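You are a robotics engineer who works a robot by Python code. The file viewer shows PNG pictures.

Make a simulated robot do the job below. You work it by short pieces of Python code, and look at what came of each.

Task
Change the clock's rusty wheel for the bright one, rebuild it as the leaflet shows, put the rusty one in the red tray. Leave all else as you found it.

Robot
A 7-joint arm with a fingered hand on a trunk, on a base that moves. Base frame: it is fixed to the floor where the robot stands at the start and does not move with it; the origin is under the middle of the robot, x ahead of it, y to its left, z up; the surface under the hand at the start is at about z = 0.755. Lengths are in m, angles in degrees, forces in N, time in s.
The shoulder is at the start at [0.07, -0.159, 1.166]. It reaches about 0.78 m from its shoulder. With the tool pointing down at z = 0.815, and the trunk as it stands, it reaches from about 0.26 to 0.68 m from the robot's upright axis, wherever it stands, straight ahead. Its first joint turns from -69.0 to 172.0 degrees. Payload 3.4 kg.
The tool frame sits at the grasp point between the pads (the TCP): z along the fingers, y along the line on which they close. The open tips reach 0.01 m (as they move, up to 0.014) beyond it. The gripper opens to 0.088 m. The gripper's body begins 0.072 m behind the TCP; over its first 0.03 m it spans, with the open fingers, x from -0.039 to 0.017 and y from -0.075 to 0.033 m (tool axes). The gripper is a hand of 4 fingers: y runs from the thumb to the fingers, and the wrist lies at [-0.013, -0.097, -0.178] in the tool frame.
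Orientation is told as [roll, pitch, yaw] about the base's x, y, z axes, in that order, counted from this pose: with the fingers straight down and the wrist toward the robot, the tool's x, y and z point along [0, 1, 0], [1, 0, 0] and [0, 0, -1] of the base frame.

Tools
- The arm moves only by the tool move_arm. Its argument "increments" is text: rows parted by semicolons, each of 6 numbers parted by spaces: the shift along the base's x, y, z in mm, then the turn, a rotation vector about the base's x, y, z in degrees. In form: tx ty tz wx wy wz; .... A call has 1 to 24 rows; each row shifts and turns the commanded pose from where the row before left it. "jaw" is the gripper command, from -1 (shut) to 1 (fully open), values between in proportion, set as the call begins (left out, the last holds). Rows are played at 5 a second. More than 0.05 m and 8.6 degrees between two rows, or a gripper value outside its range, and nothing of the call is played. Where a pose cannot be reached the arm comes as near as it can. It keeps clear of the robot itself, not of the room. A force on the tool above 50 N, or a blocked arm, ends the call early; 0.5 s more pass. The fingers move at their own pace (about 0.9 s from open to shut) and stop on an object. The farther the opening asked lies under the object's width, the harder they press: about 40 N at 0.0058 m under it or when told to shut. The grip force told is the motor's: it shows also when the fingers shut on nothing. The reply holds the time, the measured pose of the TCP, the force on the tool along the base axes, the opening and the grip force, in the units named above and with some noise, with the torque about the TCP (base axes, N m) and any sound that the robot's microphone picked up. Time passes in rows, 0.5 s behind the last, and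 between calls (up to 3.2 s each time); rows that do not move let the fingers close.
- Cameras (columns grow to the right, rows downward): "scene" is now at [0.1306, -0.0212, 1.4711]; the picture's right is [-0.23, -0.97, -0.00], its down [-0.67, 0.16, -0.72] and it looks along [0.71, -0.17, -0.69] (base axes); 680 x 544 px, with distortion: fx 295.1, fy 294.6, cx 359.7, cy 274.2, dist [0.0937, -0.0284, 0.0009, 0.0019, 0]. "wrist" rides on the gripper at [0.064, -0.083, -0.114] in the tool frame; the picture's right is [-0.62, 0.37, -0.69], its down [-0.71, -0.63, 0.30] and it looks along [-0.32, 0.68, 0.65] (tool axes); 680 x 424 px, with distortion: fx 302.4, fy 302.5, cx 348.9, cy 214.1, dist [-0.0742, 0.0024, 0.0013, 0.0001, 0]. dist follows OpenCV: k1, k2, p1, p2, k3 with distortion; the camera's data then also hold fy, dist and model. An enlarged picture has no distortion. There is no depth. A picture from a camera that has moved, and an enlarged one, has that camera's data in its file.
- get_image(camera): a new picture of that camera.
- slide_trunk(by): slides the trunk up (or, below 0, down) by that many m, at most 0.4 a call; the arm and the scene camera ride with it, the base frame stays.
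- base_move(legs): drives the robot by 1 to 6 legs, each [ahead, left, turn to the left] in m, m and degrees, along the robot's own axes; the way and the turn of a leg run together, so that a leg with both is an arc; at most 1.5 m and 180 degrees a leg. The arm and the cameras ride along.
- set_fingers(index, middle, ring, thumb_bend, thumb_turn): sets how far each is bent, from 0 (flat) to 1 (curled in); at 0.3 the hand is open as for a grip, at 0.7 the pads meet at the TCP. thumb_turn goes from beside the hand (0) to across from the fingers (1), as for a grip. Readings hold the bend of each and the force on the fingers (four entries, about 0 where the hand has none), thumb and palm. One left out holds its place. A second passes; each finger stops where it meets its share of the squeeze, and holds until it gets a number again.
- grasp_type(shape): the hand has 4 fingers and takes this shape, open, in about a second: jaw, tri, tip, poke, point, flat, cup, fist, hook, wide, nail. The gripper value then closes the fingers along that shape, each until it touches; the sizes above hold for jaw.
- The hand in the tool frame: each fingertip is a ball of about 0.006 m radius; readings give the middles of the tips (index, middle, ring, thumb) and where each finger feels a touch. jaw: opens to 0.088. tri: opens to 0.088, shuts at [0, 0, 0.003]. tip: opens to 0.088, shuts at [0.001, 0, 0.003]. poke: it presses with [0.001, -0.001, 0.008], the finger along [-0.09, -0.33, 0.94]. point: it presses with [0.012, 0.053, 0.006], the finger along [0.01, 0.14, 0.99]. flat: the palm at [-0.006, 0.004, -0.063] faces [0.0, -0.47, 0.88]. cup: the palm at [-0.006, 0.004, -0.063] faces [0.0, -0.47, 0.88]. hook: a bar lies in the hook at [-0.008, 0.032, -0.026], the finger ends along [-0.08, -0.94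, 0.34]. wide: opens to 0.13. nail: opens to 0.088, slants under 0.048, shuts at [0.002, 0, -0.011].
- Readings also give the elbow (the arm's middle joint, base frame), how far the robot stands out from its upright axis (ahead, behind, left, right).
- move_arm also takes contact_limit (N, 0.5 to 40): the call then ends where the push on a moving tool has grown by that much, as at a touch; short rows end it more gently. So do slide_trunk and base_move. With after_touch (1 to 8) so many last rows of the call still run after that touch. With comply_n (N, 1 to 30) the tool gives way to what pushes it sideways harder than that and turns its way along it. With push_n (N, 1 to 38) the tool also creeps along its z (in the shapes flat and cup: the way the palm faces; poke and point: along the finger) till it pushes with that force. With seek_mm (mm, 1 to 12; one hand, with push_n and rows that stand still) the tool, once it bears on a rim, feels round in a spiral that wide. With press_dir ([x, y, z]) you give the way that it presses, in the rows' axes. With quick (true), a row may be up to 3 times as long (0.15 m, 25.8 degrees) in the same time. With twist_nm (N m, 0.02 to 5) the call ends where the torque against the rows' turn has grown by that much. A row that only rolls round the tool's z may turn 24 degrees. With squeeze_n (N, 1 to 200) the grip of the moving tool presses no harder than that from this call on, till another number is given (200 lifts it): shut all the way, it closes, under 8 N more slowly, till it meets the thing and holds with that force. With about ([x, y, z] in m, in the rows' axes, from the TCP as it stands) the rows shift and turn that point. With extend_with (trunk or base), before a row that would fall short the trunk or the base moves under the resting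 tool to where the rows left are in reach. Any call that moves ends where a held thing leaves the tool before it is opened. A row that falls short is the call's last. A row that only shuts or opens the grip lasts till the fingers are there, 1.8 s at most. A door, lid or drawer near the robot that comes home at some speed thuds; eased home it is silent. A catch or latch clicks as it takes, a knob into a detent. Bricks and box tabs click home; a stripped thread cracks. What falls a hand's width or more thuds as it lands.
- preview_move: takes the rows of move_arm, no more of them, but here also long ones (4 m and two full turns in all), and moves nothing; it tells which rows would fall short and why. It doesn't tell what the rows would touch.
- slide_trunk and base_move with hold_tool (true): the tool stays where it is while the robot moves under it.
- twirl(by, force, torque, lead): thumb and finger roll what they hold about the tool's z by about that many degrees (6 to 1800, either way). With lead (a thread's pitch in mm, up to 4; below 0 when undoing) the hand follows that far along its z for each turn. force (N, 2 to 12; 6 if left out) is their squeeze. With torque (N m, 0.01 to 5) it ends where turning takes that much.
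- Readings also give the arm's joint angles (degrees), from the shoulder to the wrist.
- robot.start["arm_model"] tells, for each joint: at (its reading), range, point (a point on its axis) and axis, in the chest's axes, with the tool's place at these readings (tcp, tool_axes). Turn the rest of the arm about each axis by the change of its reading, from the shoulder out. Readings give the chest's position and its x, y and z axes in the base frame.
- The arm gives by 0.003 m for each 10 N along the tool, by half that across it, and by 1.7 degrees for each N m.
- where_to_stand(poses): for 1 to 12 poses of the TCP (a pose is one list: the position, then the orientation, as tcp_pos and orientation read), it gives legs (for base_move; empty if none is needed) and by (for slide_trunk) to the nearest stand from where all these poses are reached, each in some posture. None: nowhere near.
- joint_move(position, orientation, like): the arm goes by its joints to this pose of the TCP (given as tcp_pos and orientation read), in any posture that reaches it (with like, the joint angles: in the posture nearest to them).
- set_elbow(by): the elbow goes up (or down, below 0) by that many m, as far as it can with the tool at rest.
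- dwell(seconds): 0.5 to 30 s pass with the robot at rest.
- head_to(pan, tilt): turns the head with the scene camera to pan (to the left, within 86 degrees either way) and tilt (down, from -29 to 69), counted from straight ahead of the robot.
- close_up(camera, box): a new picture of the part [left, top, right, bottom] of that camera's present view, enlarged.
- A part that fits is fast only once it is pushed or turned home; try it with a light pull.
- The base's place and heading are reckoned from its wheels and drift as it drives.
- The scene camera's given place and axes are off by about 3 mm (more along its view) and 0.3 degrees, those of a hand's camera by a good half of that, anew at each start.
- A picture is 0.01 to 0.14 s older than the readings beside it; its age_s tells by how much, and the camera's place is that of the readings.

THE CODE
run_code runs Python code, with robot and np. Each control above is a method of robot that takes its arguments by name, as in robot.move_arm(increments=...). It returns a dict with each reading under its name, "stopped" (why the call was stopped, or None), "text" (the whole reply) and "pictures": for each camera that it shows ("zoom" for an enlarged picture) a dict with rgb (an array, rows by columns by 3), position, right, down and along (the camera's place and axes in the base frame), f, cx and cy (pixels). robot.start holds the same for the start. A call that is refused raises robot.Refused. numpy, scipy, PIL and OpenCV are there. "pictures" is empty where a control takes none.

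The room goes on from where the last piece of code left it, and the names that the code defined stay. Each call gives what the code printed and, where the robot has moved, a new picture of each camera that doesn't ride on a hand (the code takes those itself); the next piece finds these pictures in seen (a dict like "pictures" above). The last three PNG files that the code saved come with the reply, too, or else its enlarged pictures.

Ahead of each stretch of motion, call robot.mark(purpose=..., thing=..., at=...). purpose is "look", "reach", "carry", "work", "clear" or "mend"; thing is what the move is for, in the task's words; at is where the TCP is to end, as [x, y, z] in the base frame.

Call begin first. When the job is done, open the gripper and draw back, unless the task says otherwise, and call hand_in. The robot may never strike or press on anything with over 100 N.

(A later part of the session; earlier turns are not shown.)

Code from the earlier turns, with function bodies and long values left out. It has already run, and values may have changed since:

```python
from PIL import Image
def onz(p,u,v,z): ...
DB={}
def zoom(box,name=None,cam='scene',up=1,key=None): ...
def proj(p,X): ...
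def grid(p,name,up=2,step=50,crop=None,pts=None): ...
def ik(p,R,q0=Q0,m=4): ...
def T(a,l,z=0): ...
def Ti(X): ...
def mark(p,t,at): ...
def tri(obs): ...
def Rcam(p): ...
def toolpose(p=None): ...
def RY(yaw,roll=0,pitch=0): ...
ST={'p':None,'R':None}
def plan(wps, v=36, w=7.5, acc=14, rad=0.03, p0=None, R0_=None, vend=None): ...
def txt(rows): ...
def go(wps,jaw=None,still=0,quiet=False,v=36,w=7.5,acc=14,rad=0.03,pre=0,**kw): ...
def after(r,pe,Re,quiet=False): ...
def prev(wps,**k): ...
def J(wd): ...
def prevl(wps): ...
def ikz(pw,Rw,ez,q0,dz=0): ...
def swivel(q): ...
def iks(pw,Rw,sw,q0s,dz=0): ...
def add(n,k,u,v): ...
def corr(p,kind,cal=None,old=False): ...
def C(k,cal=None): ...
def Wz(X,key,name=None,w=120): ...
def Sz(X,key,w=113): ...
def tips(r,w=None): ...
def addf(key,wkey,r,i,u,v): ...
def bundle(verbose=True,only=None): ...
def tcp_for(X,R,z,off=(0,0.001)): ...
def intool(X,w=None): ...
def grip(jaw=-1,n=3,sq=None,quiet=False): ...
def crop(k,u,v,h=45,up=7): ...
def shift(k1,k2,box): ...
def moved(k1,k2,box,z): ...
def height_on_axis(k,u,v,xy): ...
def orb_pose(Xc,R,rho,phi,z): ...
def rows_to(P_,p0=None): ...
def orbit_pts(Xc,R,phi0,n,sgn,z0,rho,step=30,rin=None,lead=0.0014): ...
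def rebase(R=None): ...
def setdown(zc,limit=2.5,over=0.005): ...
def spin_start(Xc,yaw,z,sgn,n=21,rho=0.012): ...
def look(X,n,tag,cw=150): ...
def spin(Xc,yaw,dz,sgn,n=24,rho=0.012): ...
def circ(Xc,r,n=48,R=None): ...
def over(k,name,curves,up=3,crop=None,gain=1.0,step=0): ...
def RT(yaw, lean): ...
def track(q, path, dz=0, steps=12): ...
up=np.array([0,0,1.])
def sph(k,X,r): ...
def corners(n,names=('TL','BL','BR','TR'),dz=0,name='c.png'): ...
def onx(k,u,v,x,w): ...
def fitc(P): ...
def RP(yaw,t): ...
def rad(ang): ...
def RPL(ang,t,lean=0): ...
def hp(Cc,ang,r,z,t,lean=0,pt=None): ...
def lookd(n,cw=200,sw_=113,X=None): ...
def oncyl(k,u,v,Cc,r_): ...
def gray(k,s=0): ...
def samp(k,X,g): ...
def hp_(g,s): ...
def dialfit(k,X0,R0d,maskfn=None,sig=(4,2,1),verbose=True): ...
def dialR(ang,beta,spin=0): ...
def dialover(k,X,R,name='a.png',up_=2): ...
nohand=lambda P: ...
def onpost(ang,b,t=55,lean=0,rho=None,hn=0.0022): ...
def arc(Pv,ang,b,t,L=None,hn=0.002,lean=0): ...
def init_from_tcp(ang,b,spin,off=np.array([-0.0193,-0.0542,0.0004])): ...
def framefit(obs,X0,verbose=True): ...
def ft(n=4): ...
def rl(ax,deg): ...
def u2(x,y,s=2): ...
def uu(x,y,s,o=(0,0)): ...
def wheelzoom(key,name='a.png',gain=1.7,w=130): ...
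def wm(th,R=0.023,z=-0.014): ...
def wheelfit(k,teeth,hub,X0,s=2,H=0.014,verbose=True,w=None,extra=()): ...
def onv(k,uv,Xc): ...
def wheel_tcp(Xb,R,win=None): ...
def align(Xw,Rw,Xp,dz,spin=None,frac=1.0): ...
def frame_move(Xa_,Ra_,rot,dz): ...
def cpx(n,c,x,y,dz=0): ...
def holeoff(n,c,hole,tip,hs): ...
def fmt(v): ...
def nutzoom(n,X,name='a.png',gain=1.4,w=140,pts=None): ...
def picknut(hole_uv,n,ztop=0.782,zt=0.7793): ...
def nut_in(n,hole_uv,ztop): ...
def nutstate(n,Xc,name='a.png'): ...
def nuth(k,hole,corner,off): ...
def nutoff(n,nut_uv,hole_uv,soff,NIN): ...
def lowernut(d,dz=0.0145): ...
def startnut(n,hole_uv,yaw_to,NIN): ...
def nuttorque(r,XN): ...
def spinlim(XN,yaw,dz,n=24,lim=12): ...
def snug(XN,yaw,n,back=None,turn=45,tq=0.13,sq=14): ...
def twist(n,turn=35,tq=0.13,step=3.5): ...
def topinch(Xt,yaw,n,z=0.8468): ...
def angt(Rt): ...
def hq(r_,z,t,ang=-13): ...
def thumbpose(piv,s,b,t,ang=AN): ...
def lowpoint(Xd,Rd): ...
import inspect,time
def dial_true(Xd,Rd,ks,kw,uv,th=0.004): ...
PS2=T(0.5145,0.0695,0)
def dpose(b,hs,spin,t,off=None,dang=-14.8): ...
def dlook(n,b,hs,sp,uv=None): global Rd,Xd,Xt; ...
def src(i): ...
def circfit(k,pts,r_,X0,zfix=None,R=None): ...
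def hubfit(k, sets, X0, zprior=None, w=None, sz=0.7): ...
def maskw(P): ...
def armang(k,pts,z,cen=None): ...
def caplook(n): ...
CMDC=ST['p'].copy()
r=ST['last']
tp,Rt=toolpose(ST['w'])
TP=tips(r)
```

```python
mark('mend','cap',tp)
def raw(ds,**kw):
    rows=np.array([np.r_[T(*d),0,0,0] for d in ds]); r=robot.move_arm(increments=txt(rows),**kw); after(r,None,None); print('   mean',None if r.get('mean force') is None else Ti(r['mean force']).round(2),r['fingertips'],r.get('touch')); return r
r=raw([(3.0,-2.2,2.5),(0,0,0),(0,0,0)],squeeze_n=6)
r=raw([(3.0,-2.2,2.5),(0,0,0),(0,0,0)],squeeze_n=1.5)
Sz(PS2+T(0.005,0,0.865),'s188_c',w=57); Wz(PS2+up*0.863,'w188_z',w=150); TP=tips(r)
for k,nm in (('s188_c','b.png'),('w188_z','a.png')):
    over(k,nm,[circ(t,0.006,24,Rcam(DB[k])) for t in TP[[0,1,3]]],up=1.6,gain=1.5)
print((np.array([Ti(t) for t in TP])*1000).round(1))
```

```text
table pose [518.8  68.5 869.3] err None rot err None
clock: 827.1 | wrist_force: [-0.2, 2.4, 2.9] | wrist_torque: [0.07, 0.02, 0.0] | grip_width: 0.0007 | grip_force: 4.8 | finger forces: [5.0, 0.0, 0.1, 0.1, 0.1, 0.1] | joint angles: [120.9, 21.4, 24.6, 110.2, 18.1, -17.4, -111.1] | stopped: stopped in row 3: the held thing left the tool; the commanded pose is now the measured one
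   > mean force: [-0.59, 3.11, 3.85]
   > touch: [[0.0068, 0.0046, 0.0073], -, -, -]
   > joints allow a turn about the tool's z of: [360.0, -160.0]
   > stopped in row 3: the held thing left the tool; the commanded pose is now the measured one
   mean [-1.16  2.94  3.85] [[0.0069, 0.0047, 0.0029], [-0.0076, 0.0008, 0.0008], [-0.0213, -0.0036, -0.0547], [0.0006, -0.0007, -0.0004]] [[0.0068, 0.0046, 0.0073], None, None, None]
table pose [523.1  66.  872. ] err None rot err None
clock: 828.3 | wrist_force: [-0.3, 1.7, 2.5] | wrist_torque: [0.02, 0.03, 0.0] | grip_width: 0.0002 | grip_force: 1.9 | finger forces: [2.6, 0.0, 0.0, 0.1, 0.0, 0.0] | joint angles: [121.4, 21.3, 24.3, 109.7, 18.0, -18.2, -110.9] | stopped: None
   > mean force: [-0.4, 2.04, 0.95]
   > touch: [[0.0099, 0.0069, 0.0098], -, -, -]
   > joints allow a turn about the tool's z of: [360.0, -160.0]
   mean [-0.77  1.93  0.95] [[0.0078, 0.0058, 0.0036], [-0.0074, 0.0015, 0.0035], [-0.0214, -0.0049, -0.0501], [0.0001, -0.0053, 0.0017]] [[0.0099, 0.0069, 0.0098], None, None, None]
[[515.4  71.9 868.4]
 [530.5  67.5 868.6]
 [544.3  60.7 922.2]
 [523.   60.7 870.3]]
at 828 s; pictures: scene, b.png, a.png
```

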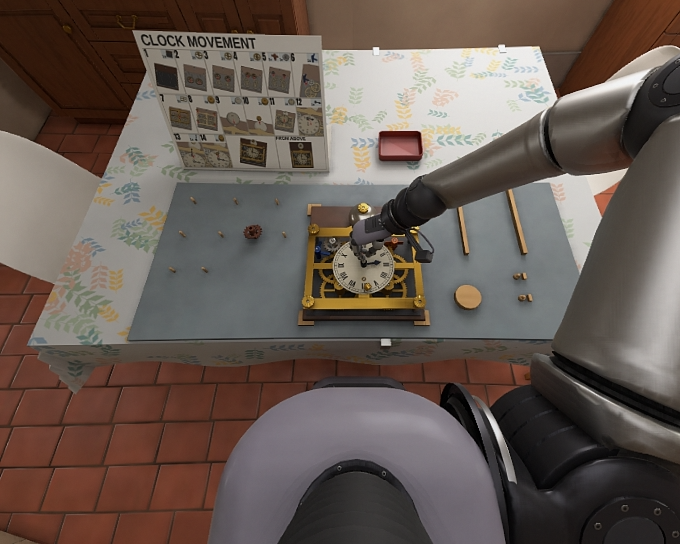

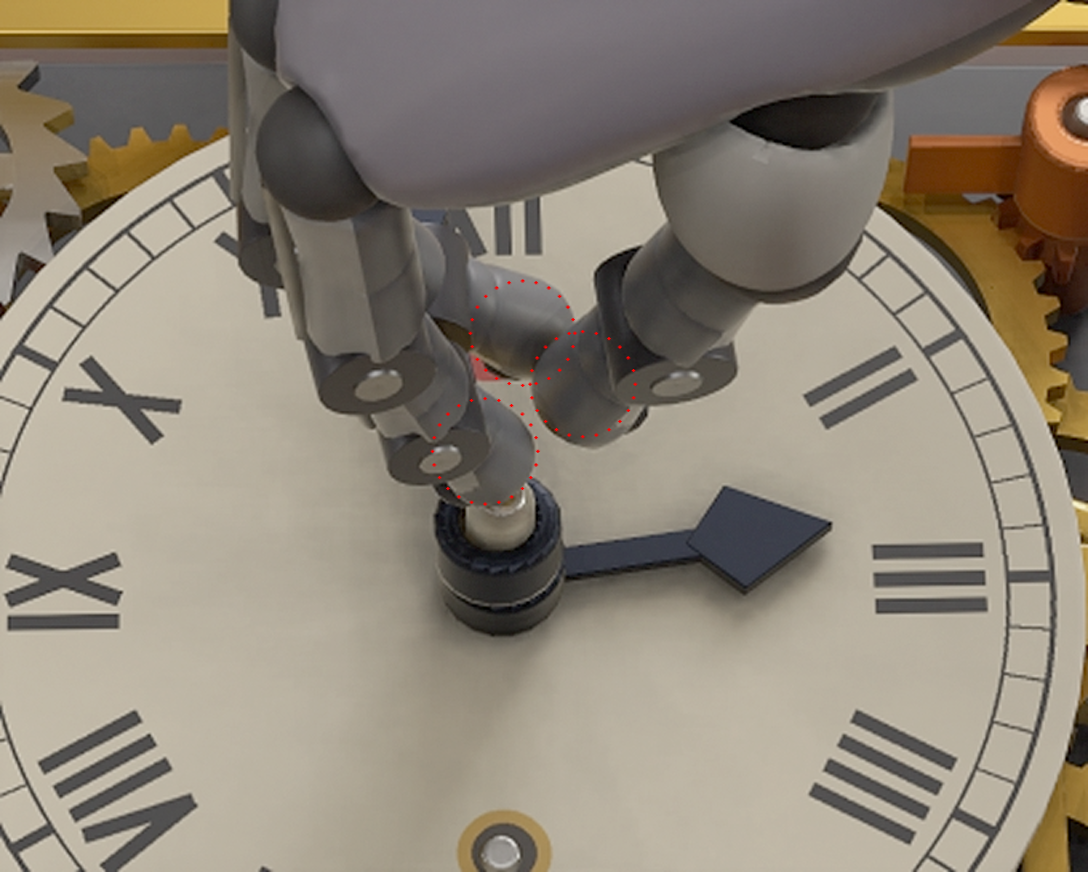

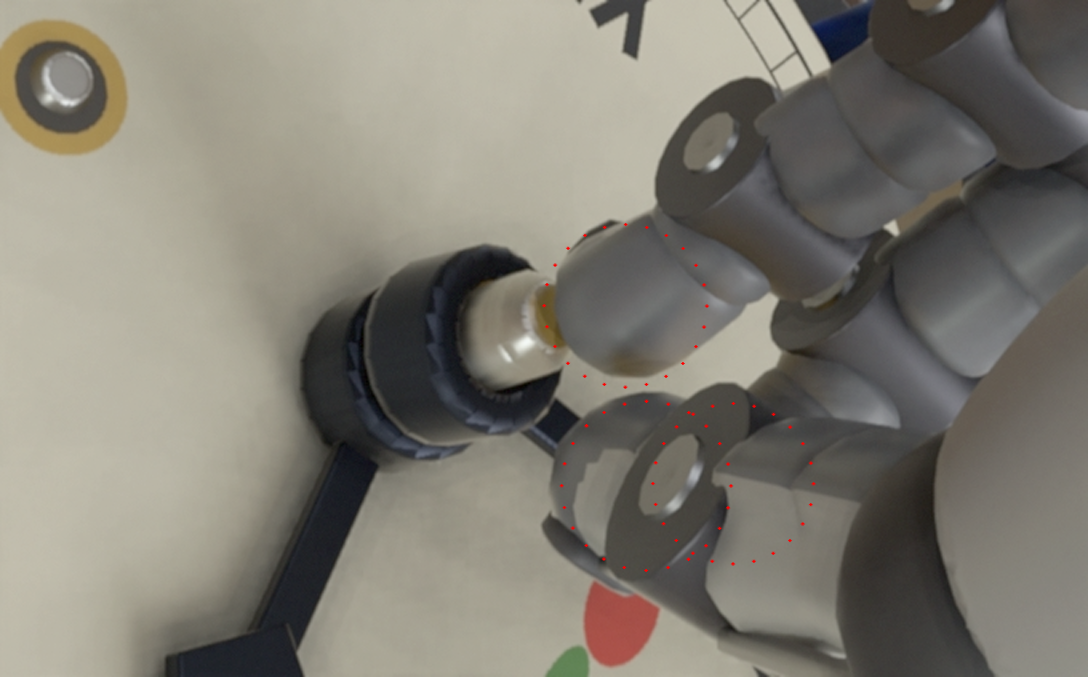

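```python
p=zoom([340,265,397,311],key='s188_k'); grid(p,'a.png',up=2,step=50)
w=robot.get_image(camera='wrist')['pictures']['wrist']; DB['w188']=w; Image.fromarray(w['rgb']).resize((1360,848),Image.LANCZOS).save('b.png')
p=zoom([300,205,430,325],key='s188_all'); grid(p,'c.png',up=2,step=0)
```

```text
at 828 s; pictures: a.png, b.png, c.png
```

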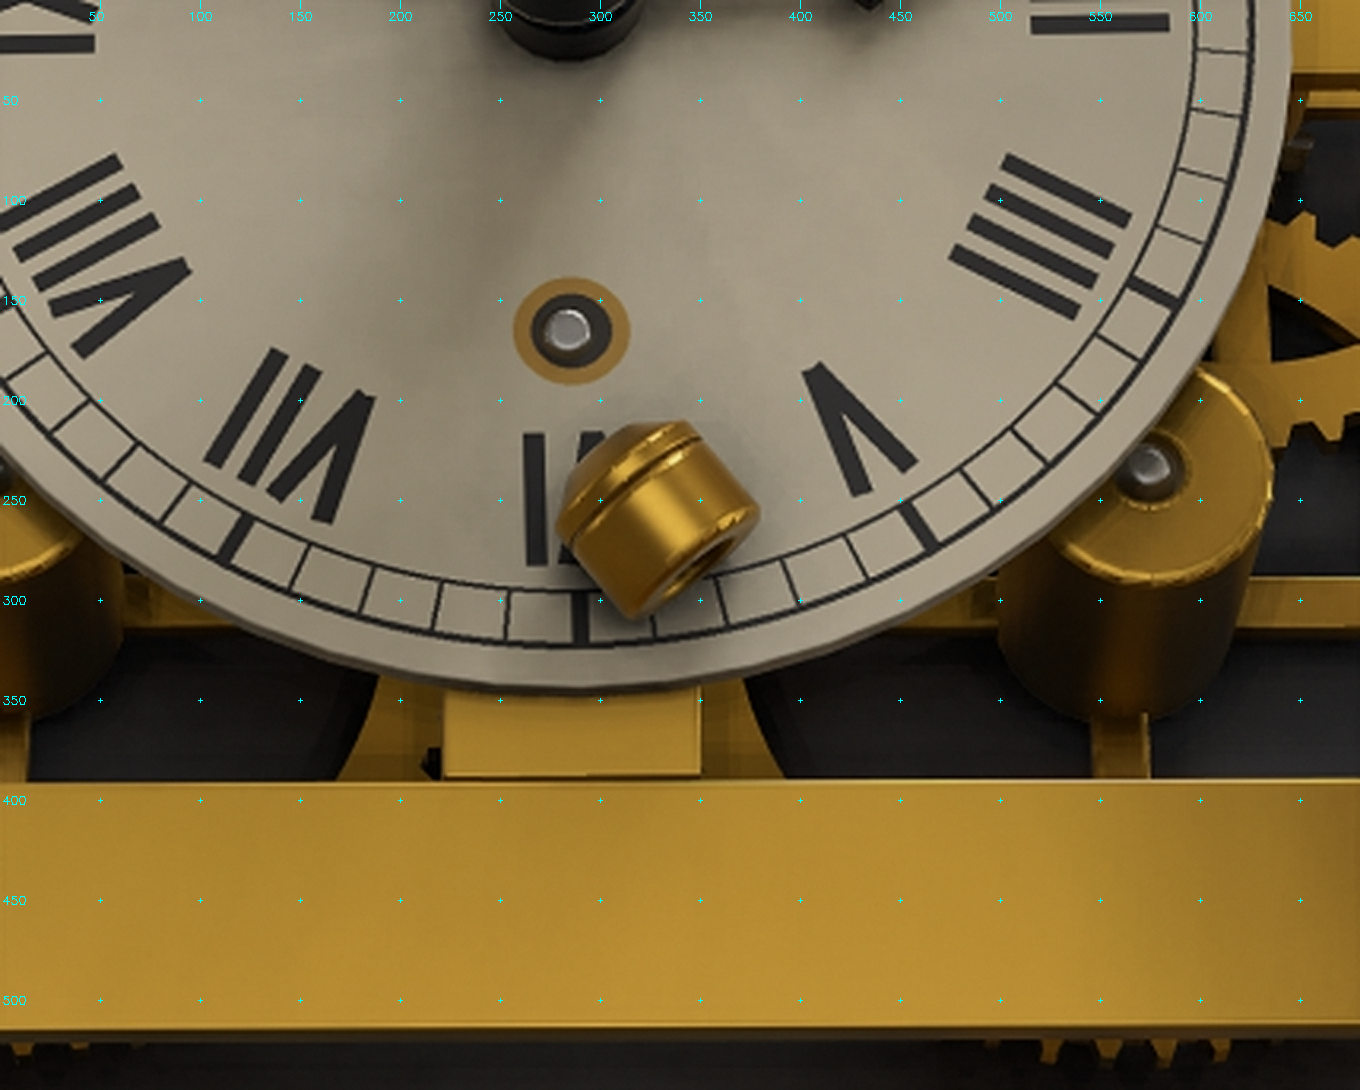

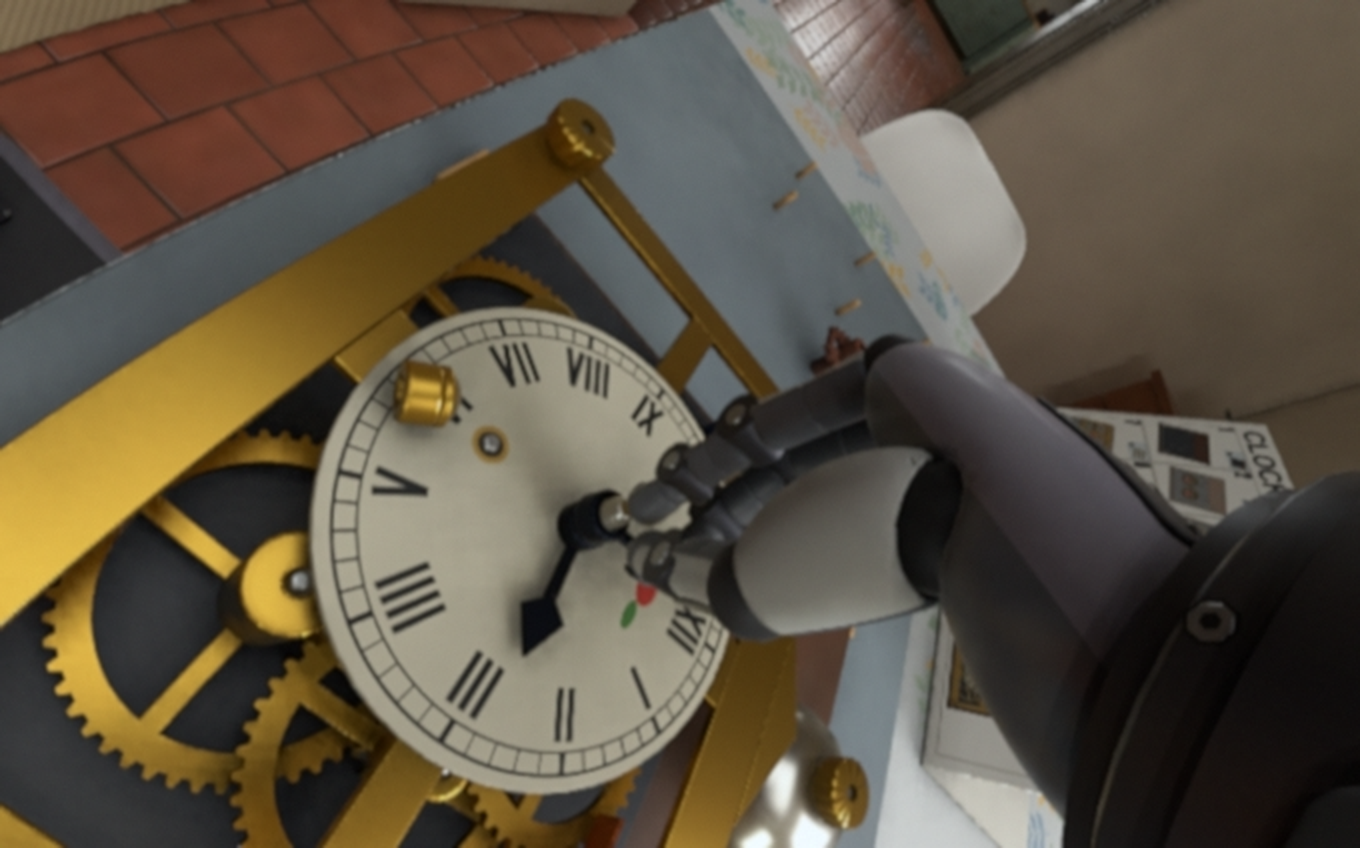

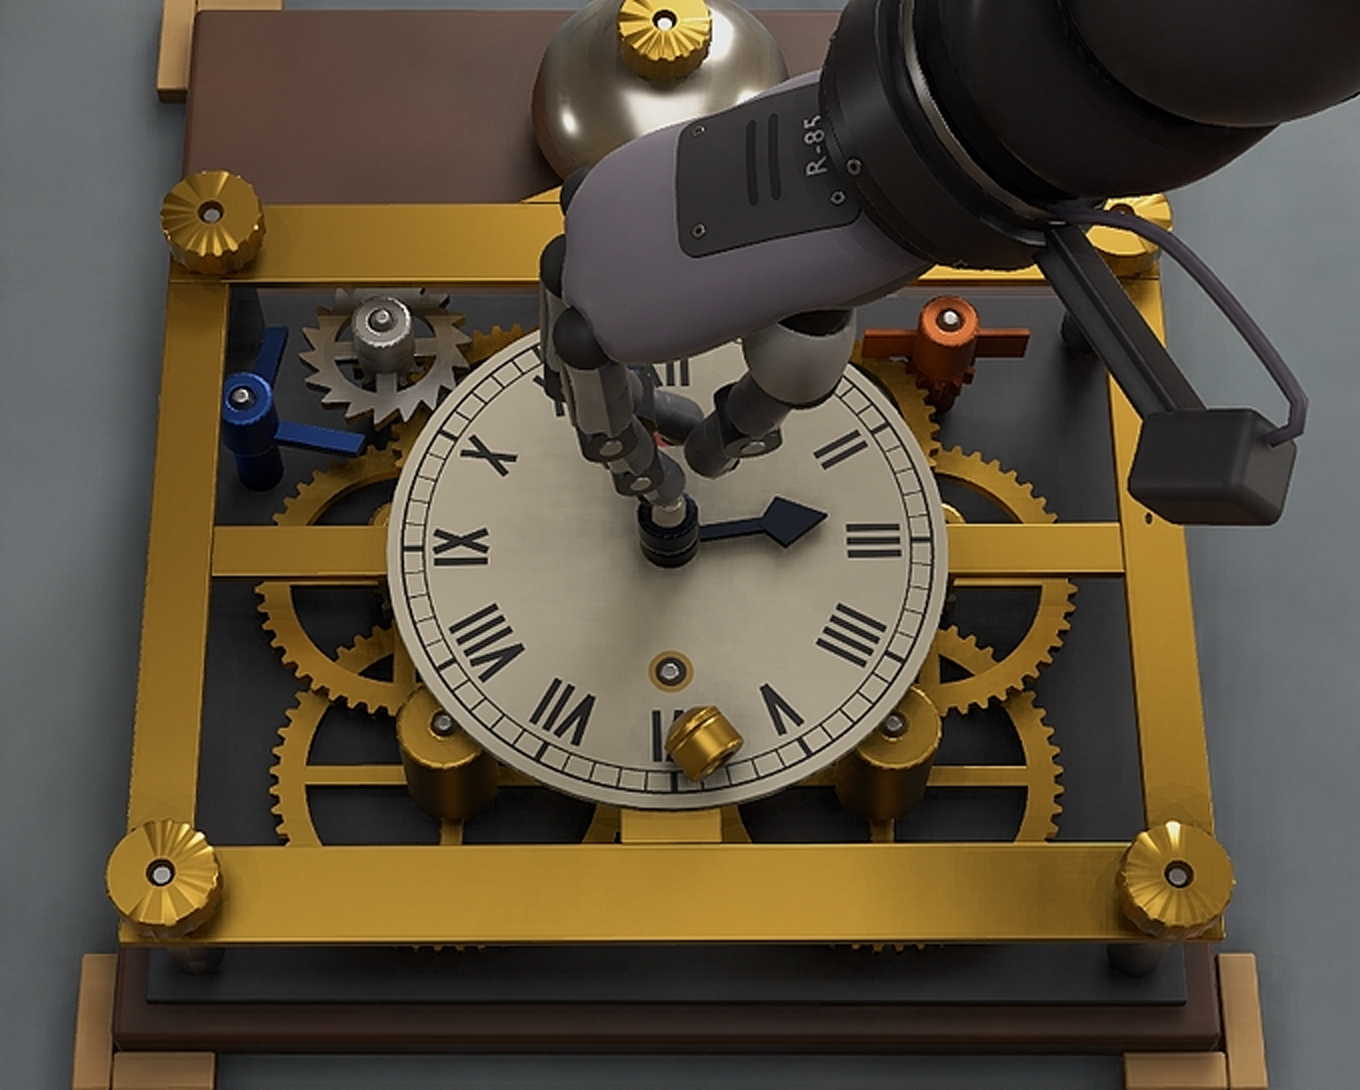

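```python
Wz(T(0.4575,0.061,0.847),'w188_k',w=90)
k='s188_k'
# silhouette points of the side walls (axis height)
zc=0.8393+0.0079
A=[onz(C(k),u,v,zc) for u,v in ((281,273),(318,310),(346,214),(380,252))]
print([(Ti(a)*1000).round(1).tolist() for a in A])
d1=Ti(A[0]-A[1]); d2=Ti(A[2]-A[3]); print(np.degrees(np.arctan2(d1[1],d1[0])),np.degrees(np.arctan2(d2[1],d2[0])))
def capcurves(B,dv):
    Rc=np.c_[np.cross(up,dv) if abs(dv[2])<0.9 else np.cross([0,1.,0],dv)/np.linalg.norm(np.cross([0,1.,0],dv)),np.zeros(3),dv]; Rc[:,0]/=np.linalg.norm(Rc[:,0]); Rc[:,1]=np.cross(dv,Rc[:,0])
    return [circ(B+dv*h,r_,40,Rc) for h,r_ in ((0.0003,0.0078),(0,0.0043),(0.0078,0.0079),(0.0095,0.0079),(0.0128,0.0039))]
psi=41; dv=T(np.cos(np.radians(psi)),np.sin(np.radians(psi)),0); B=(A[1]+A[3])/2
print('base centre',Ti(B)*1000)
over(k,'a.png',capcurves(B,dv),up=5,crop=(240,180,420,340),gain=1.3); over('w188_k','b.png',capcurves(B,dv),up=2,gain=1.3)
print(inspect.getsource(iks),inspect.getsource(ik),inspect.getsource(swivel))
```

```text
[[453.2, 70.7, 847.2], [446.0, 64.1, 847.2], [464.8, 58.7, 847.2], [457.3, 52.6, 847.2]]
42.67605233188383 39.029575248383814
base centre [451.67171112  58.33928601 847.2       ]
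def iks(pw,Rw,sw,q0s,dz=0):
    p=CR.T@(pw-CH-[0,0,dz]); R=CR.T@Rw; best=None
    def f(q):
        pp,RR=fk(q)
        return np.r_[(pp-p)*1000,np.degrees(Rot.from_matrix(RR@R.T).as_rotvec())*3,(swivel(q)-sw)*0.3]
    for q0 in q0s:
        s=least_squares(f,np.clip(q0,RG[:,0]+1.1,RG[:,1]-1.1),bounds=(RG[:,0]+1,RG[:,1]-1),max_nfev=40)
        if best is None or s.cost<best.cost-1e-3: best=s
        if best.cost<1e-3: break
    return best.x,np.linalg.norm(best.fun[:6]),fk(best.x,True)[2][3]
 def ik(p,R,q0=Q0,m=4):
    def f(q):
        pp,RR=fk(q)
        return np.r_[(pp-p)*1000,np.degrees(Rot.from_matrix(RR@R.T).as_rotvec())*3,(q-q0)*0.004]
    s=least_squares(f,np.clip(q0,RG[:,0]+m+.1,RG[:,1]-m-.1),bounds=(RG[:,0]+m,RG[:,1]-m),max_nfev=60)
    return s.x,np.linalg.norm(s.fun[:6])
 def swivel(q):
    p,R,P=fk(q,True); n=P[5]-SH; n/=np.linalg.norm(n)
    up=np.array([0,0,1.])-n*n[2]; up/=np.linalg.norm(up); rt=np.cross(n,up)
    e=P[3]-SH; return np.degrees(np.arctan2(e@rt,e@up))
at 828 s; pictures: a.png, b.png
```

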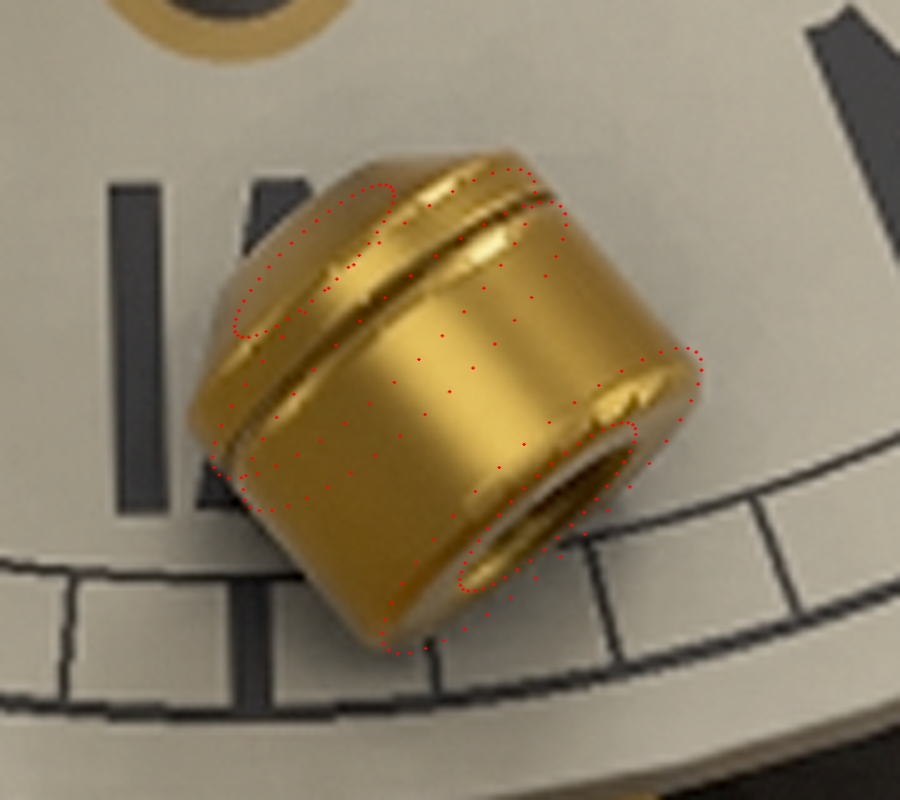

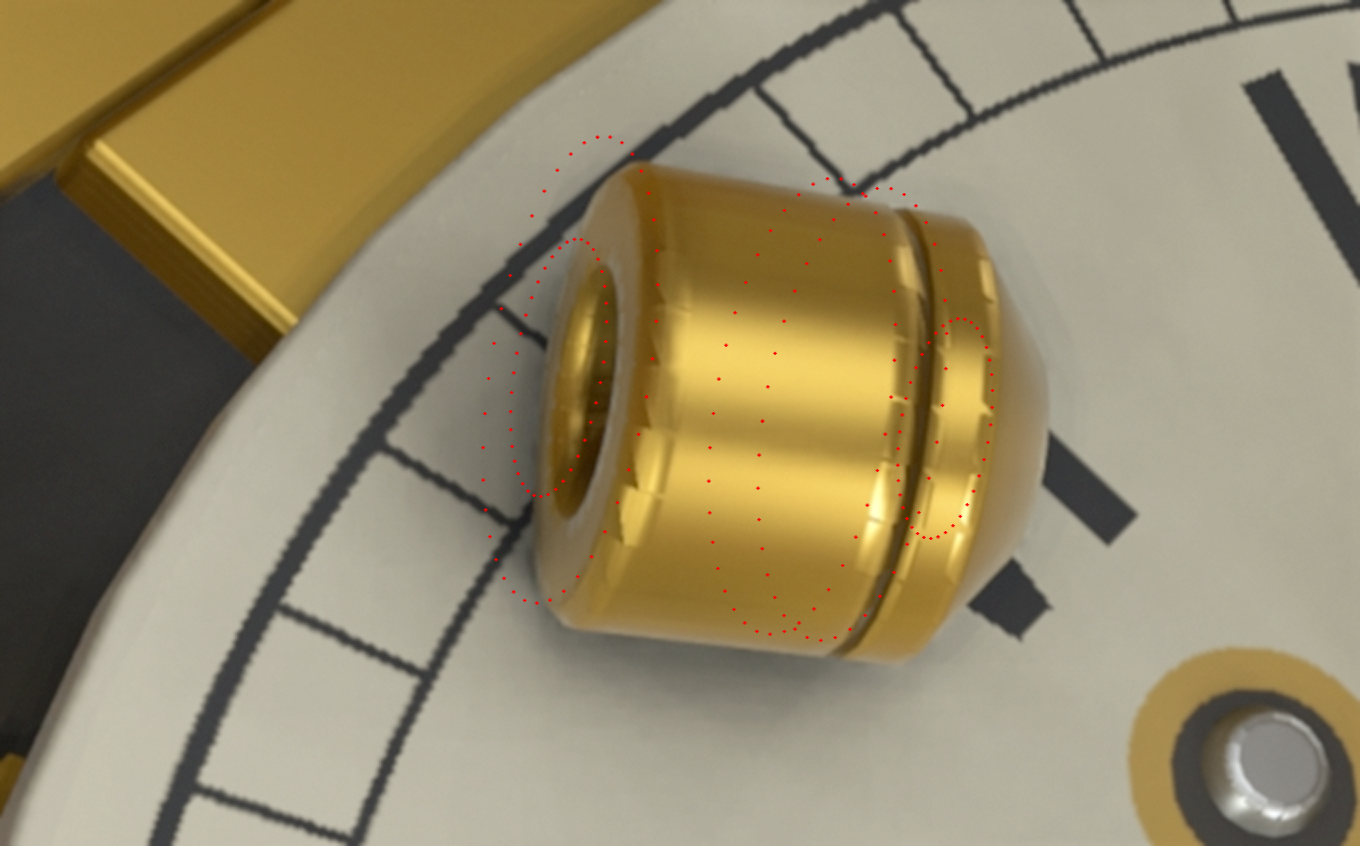

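```python
GP=T(0.4564,0.0622,0.8472); qn=np.array(ST['last']['joint angles'])
print(RT(0,40).round(2))
rng=np.random.default_rng(1)
seeds=[qn,np.array([110,36,45,108,-41,-29,-68.]),np.array([130,0,25,128,35,40,-20.]),np.array([100,40,15,100,-120,70,10.]),np.array([100,30,40,100,60,-30,-150.]),np.array([100,30,40,100,120,40,150.]),np.array([90,30,60,100,-100,-40,0.])]
def feas(p,R,sws=(10,30,50,70),dz=0):
    out=[]
    for sw in sws:
        q,e,el=iks(p,R,sw,seeds,dz)
        if e<0.5: out.append((round(swivel(q)),q.round(0).astype(int).tolist()))
    return out
t0=time.time()
for yaw,lean in ((131,0),(131,15),(131,30),(131,45),(-49,0),(-49,-15),(-49,-30)):
    print(yaw,lean,feas(GP,RT(yaw,lean)))
print(time.time()-t0)
```

```text
[[ 0.14  0.98  0.12]
 [ 0.75 -0.19  0.63]
 [ 0.64  0.   -0.77]]
131 0 [(10, [123, -2, 12, 108, 34, -41, -152]), (30, [118, 14, 24, 108, 3, -36, -128]), (50, [108, 28, 39, 108, -29, -40, -103]), (70, [94, 39, 59, 108, -54, -51, -86])]
131 15 [(10, [118, -6, 14, 96, 21, -54, -129]), (30, [113, 9, 27, 96, -4, -51, -111]), (50, [104, 21, 42, 96, -28, -56, -94]), (70, [91, 31, 61, 96, -48, -65, -81])]
131 30 [(10, [110, -10, 14, 83, 14, -69, -114]), (30, [106, 3, 28, 83, -6, -68, -100]), (50, [98, 14, 44, 83, -26, -71, -87]), (70, [86, 22, 62, 83, -44, -79, -76])]
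131 45 [(10, [100, -13, 12, 67, 11, -85, -102]), (30, [97, -3, 28, 67, -6, -85, -91]), (50, [90, 6, 45, 67, -24, -88, -81]), (70, [81, 13, 63, 67, -41, -93, -72])]
-49 0 [(16, [128, -22, 34, 124, 89, 51, -4]), (30, [121, -12, 38, 124, 83, 63, -5]), (50, [109, 2, 46, 124, 74, 80, -9]), (70, [95, 13, 56, 124, 64, 96, -15])]
-49 -15 [(18, [125, -22, 34, 113, -72, -58, 149]), (30, [118, -14, 39, 113, 100, 68, -28]), (50, [107, -1, 48, 113, 88, 84, -27]), (70, [93, 9, 59, 113, 76, 100, -29])]
-49 -30 [(23, [117, -22, 34, 101, -63, -72, 131]), (30, [114, -17, 37, 101, 112, 77, -47]), (50, [103, -6, 48, 101, 98, 92, -43]), (70, [90, 3, 60, 101, 85, 107, -43])]
5.057311296463013
at 828 s; pictures: none, as the robot has not moved
```

```python
tp,Rt=rebase(RY(90))
p1=T(0.5145+0.021,0.0695+0.006,0.878)
mark('mend','hour hand',np.r_[p1[:2],0.85])
r=go([(tp+up*0.008,RY(90)),(p1,RY(90))],v=8,acc=5,rad=0.004,jaw=J(0.060),squeeze_n=4,still=1); print(r['fingertips'])
TP=tips(r); print((np.array([Ti(t-PS2) for t in TP])*1000).round(1))
def dialview(n,w=75):
    Sz(PS2+T(0.012,0,0.85),'s%d_c'%n,w=w); TP=tips(ST['last'])
    p=dict(DB['s%d_c'%n]); grid(p,'b.png',up=2,step=50,pts=proj(C('s%d_c'%n),np.vstack([circ(t,0.006,24,Rcam(p)) for t in TP[[0,1,3]]])))
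    DB['w%d'%n]=ST['w']; Wz(PS2+T(0.015,-0.008,0.845),'w%d_c'%n,w=260); p=dict(DB['w%d_c'%n]); grid(p,'a.png',up=2,step=50,pts=proj(C('w%d_c'%n),np.vstack([circ(t,0.006,24,Rcam(p)) for t in TP[[0,1,3]]])))
dialview(189)
```

```text
table pose [535.6  75.3 876.4] err [ 0.1 -0.2 -1.6] rot err [ 0.14 -0.22 -0.4 ]
clock: 829.8 | wrist_force: [-0.6, 0.1, -0.1] | wrist_torque: [-0.02, 0.01, 0.01] | grip_width: 0.0608 | grip_force: 0.1 | finger forces: [0.0, 0.0, 0.0, 0.0, 0.1, 0.0] | joint angles: [121.3, 18.9, 25.0, 106.7, 18.4, -20.1, -109.0] | stopped: None
   > joints allow a turn about the tool's z of: [360.0, -150.0]
[[0.008, 0.0365, 0.0038], [-0.0066, 0.0356, 0.0036], [-0.0212, -0.0062, -0.0466], [0.0004, -0.0367, 0.0024]]
[[ 1.340e+01  4.240e+01  8.727e+02]
 [ 2.800e+01  4.140e+01  8.729e+02]
 [ 4.210e+01 -7.000e-01  9.230e+02]
 [ 2.050e+01 -3.090e+01  8.739e+02]]
at 830 s; pictures: scene, b.png, a.png
```

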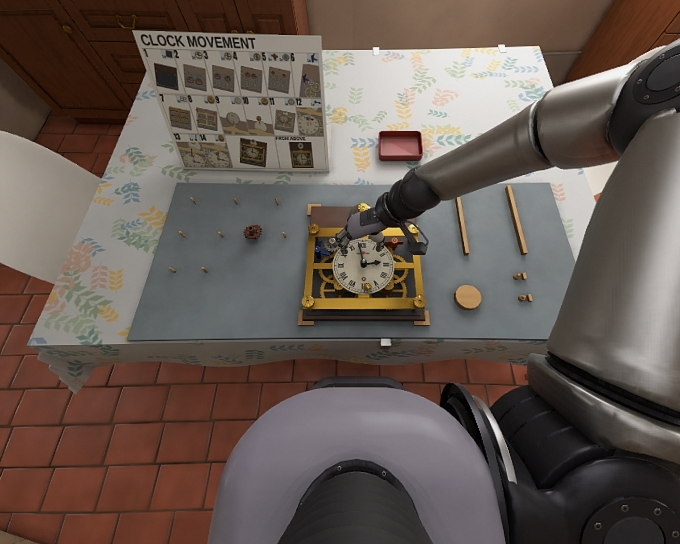

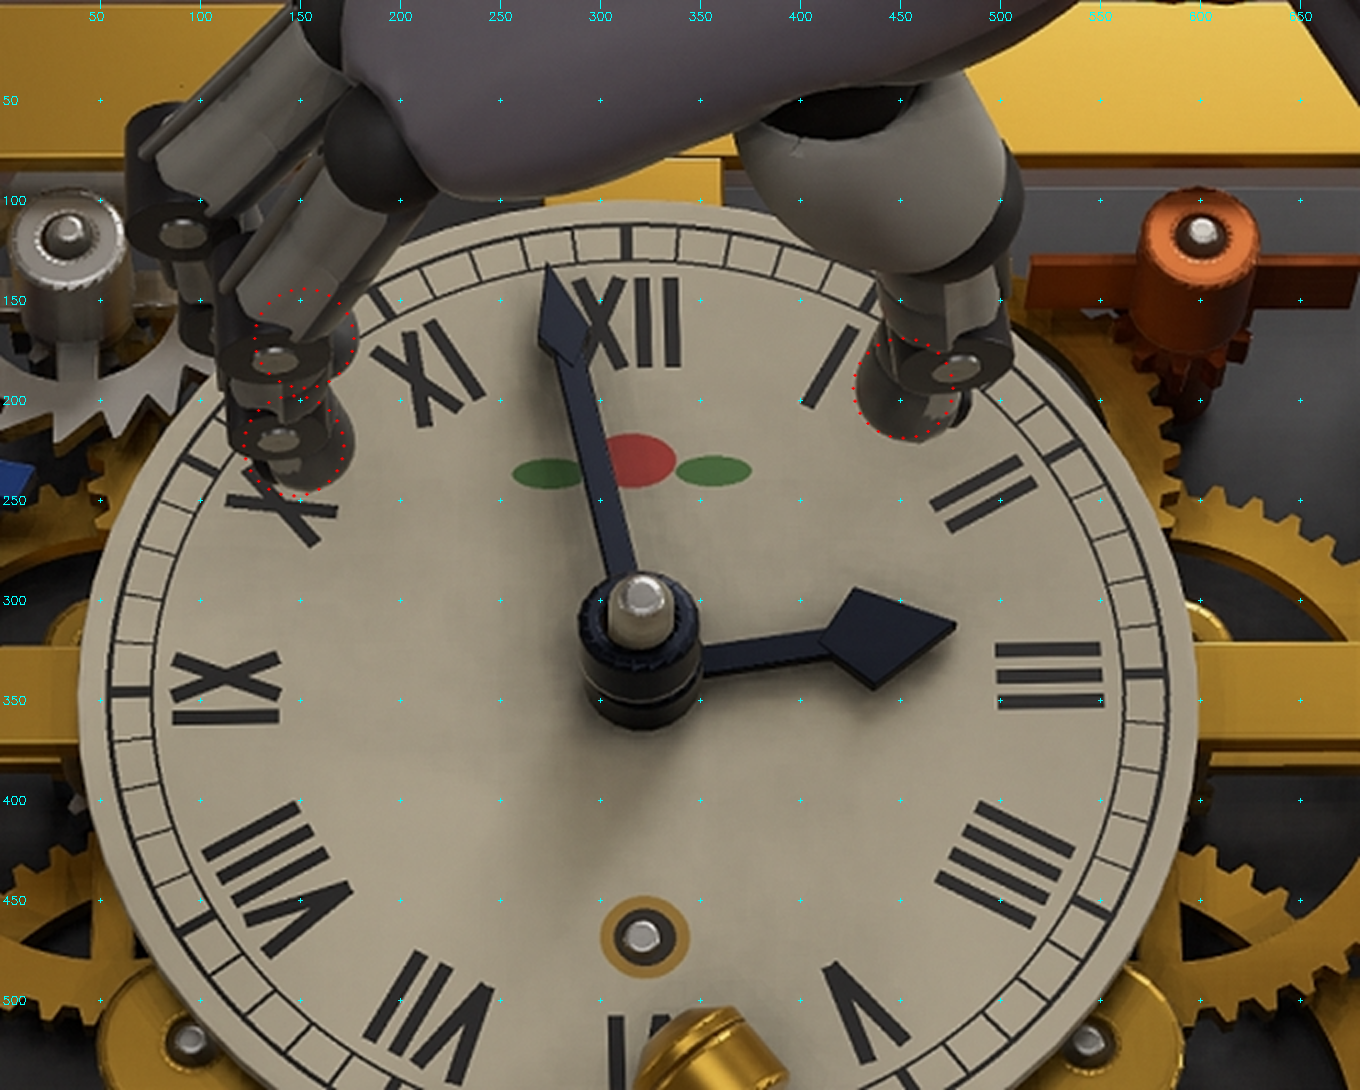

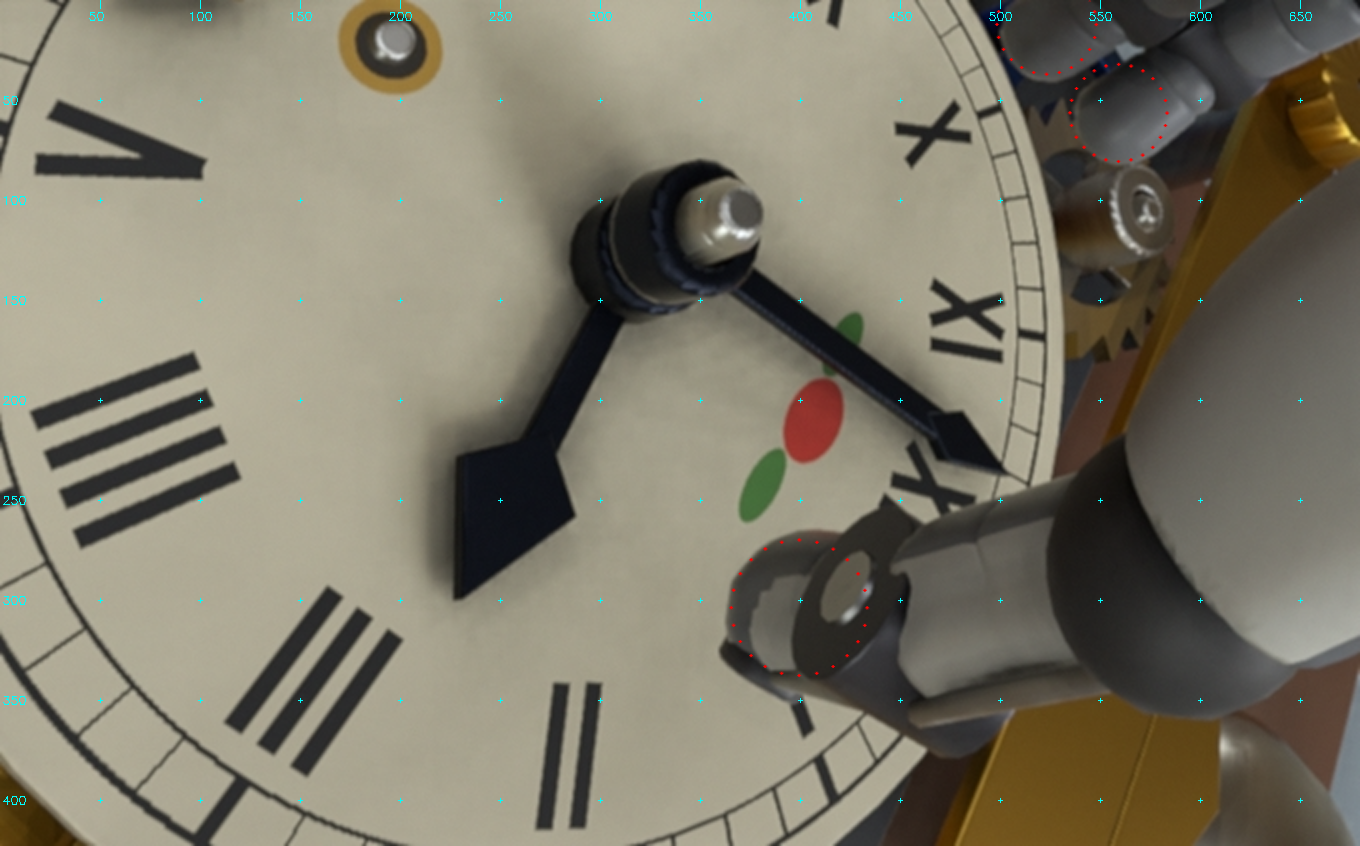

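```python
ks,kw='s189_c','w189_c'
Hs=onz(C(ks),321.5,297,0.8622); Hw=onz(C(kw),370.5,104.5,0.8622); print(Ti(Hs)*1000,Ti(Hw)*1000)
cw=dict(C(kw)); cw['position']=np.array(cw['position'])+(Hs-Hw)
for nm,a,b in (('hour corner',(427,294),(287,258)),('hour corner2',(437,342),(230,228)),('hour tip',(478,313),(230,300)),('min tip',(274,132),(502,235)),('min diamond L',(269.5,168),(481,205.5)),('key',(321,468),(198,20.5))):
    X,e=tri([(C(ks),*a),(cw,*b)]); d=Ti(X-Hs*[1,1,0])*1000; print(nm,d.round(1),e,'ang',round(np.degrees(np.arctan2(d[0],-d[1])),1),'r',round(np.hypot(*d[:2]),1))
```

```text
[513.05107327  69.84487109 862.2       ] [513.38074567  70.72680902 862.2       ]
hour corner [ 11.4 -26.8 841.5] [np.float64(0.16), np.float64(0.16)] ang 23.1 r 29.1
hour corner2 [ -1.8 -29.  840.9] [np.float64(0.06), np.float64(0.06)] ang -3.5 r 29.0
hour tip [  6.6 -39.3 840.8] [np.float64(0.36), np.float64(0.36)] ang 9.5 r 39.9
min tip [ 57.1  11.4 842.6] [np.float64(0.19), np.float64(0.19)] ang 101.3 r 58.2
min diamond L [ 46.2  12.6 843.8] [np.float64(0.13), np.float64(0.13)] ang 105.2 r 47.8
key [-3.430e+01  2.000e-01  8.382e+02] [np.float64(0.34), np.float64(0.34)] ang -90.4 r 34.3
at 830 s; pictures: none, as the robot has not moved
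```

```python
PR=T(0.5133,0.0704,0); RN=RP(90,4); TH3=np.array([0.0,-0.0367,0.0026])
def thumb_at(a,l,z): return PR+T(a,l,z)/1000-RN@TH3+T(0,0,0),RN
r=go([thumb_at(19.5,-28,853),thumb_at(19.5,-28,845.6)],v=7,acc=3,rad=0.002,contact_limit=2)
print((np.array([Ti(t-PR) for t in tips(r)])*1000).round(1).tolist())
dialview(190)
```

```text
table pose [532.5  80.4 850.4] err [-0.3  1.5 -0.4] rot err [ 0.12 -0.04 -0.39]
clock: 831.6 | wrist_force: [-0.5, 0.3, 1.2] | wrist_torque: [-0.06, 0.04, 0.0] | grip_width: 0.0608 | grip_force: 0.0 | finger forces: [0.1, 0.1, 0.1, 0.1, 1.9, 0.1] | joint angles: [113.5, 23.6, 28.5, 104.6, 17.1, -18.7, -113.7] | stopped: None
   > touch: [-, -, -, [0.0029, -0.0408, 0.0094]]
   > joints allow a turn about the tool's z of: [360.0, -150.0]
[[11.5, 46.7, 849.2], [26.1, 45.7, 849.4], [40.3, 0.3, 896.4], [18.6, -26.5, 845.4]]
at 832 s; pictures: scene, b.png, a.png
```

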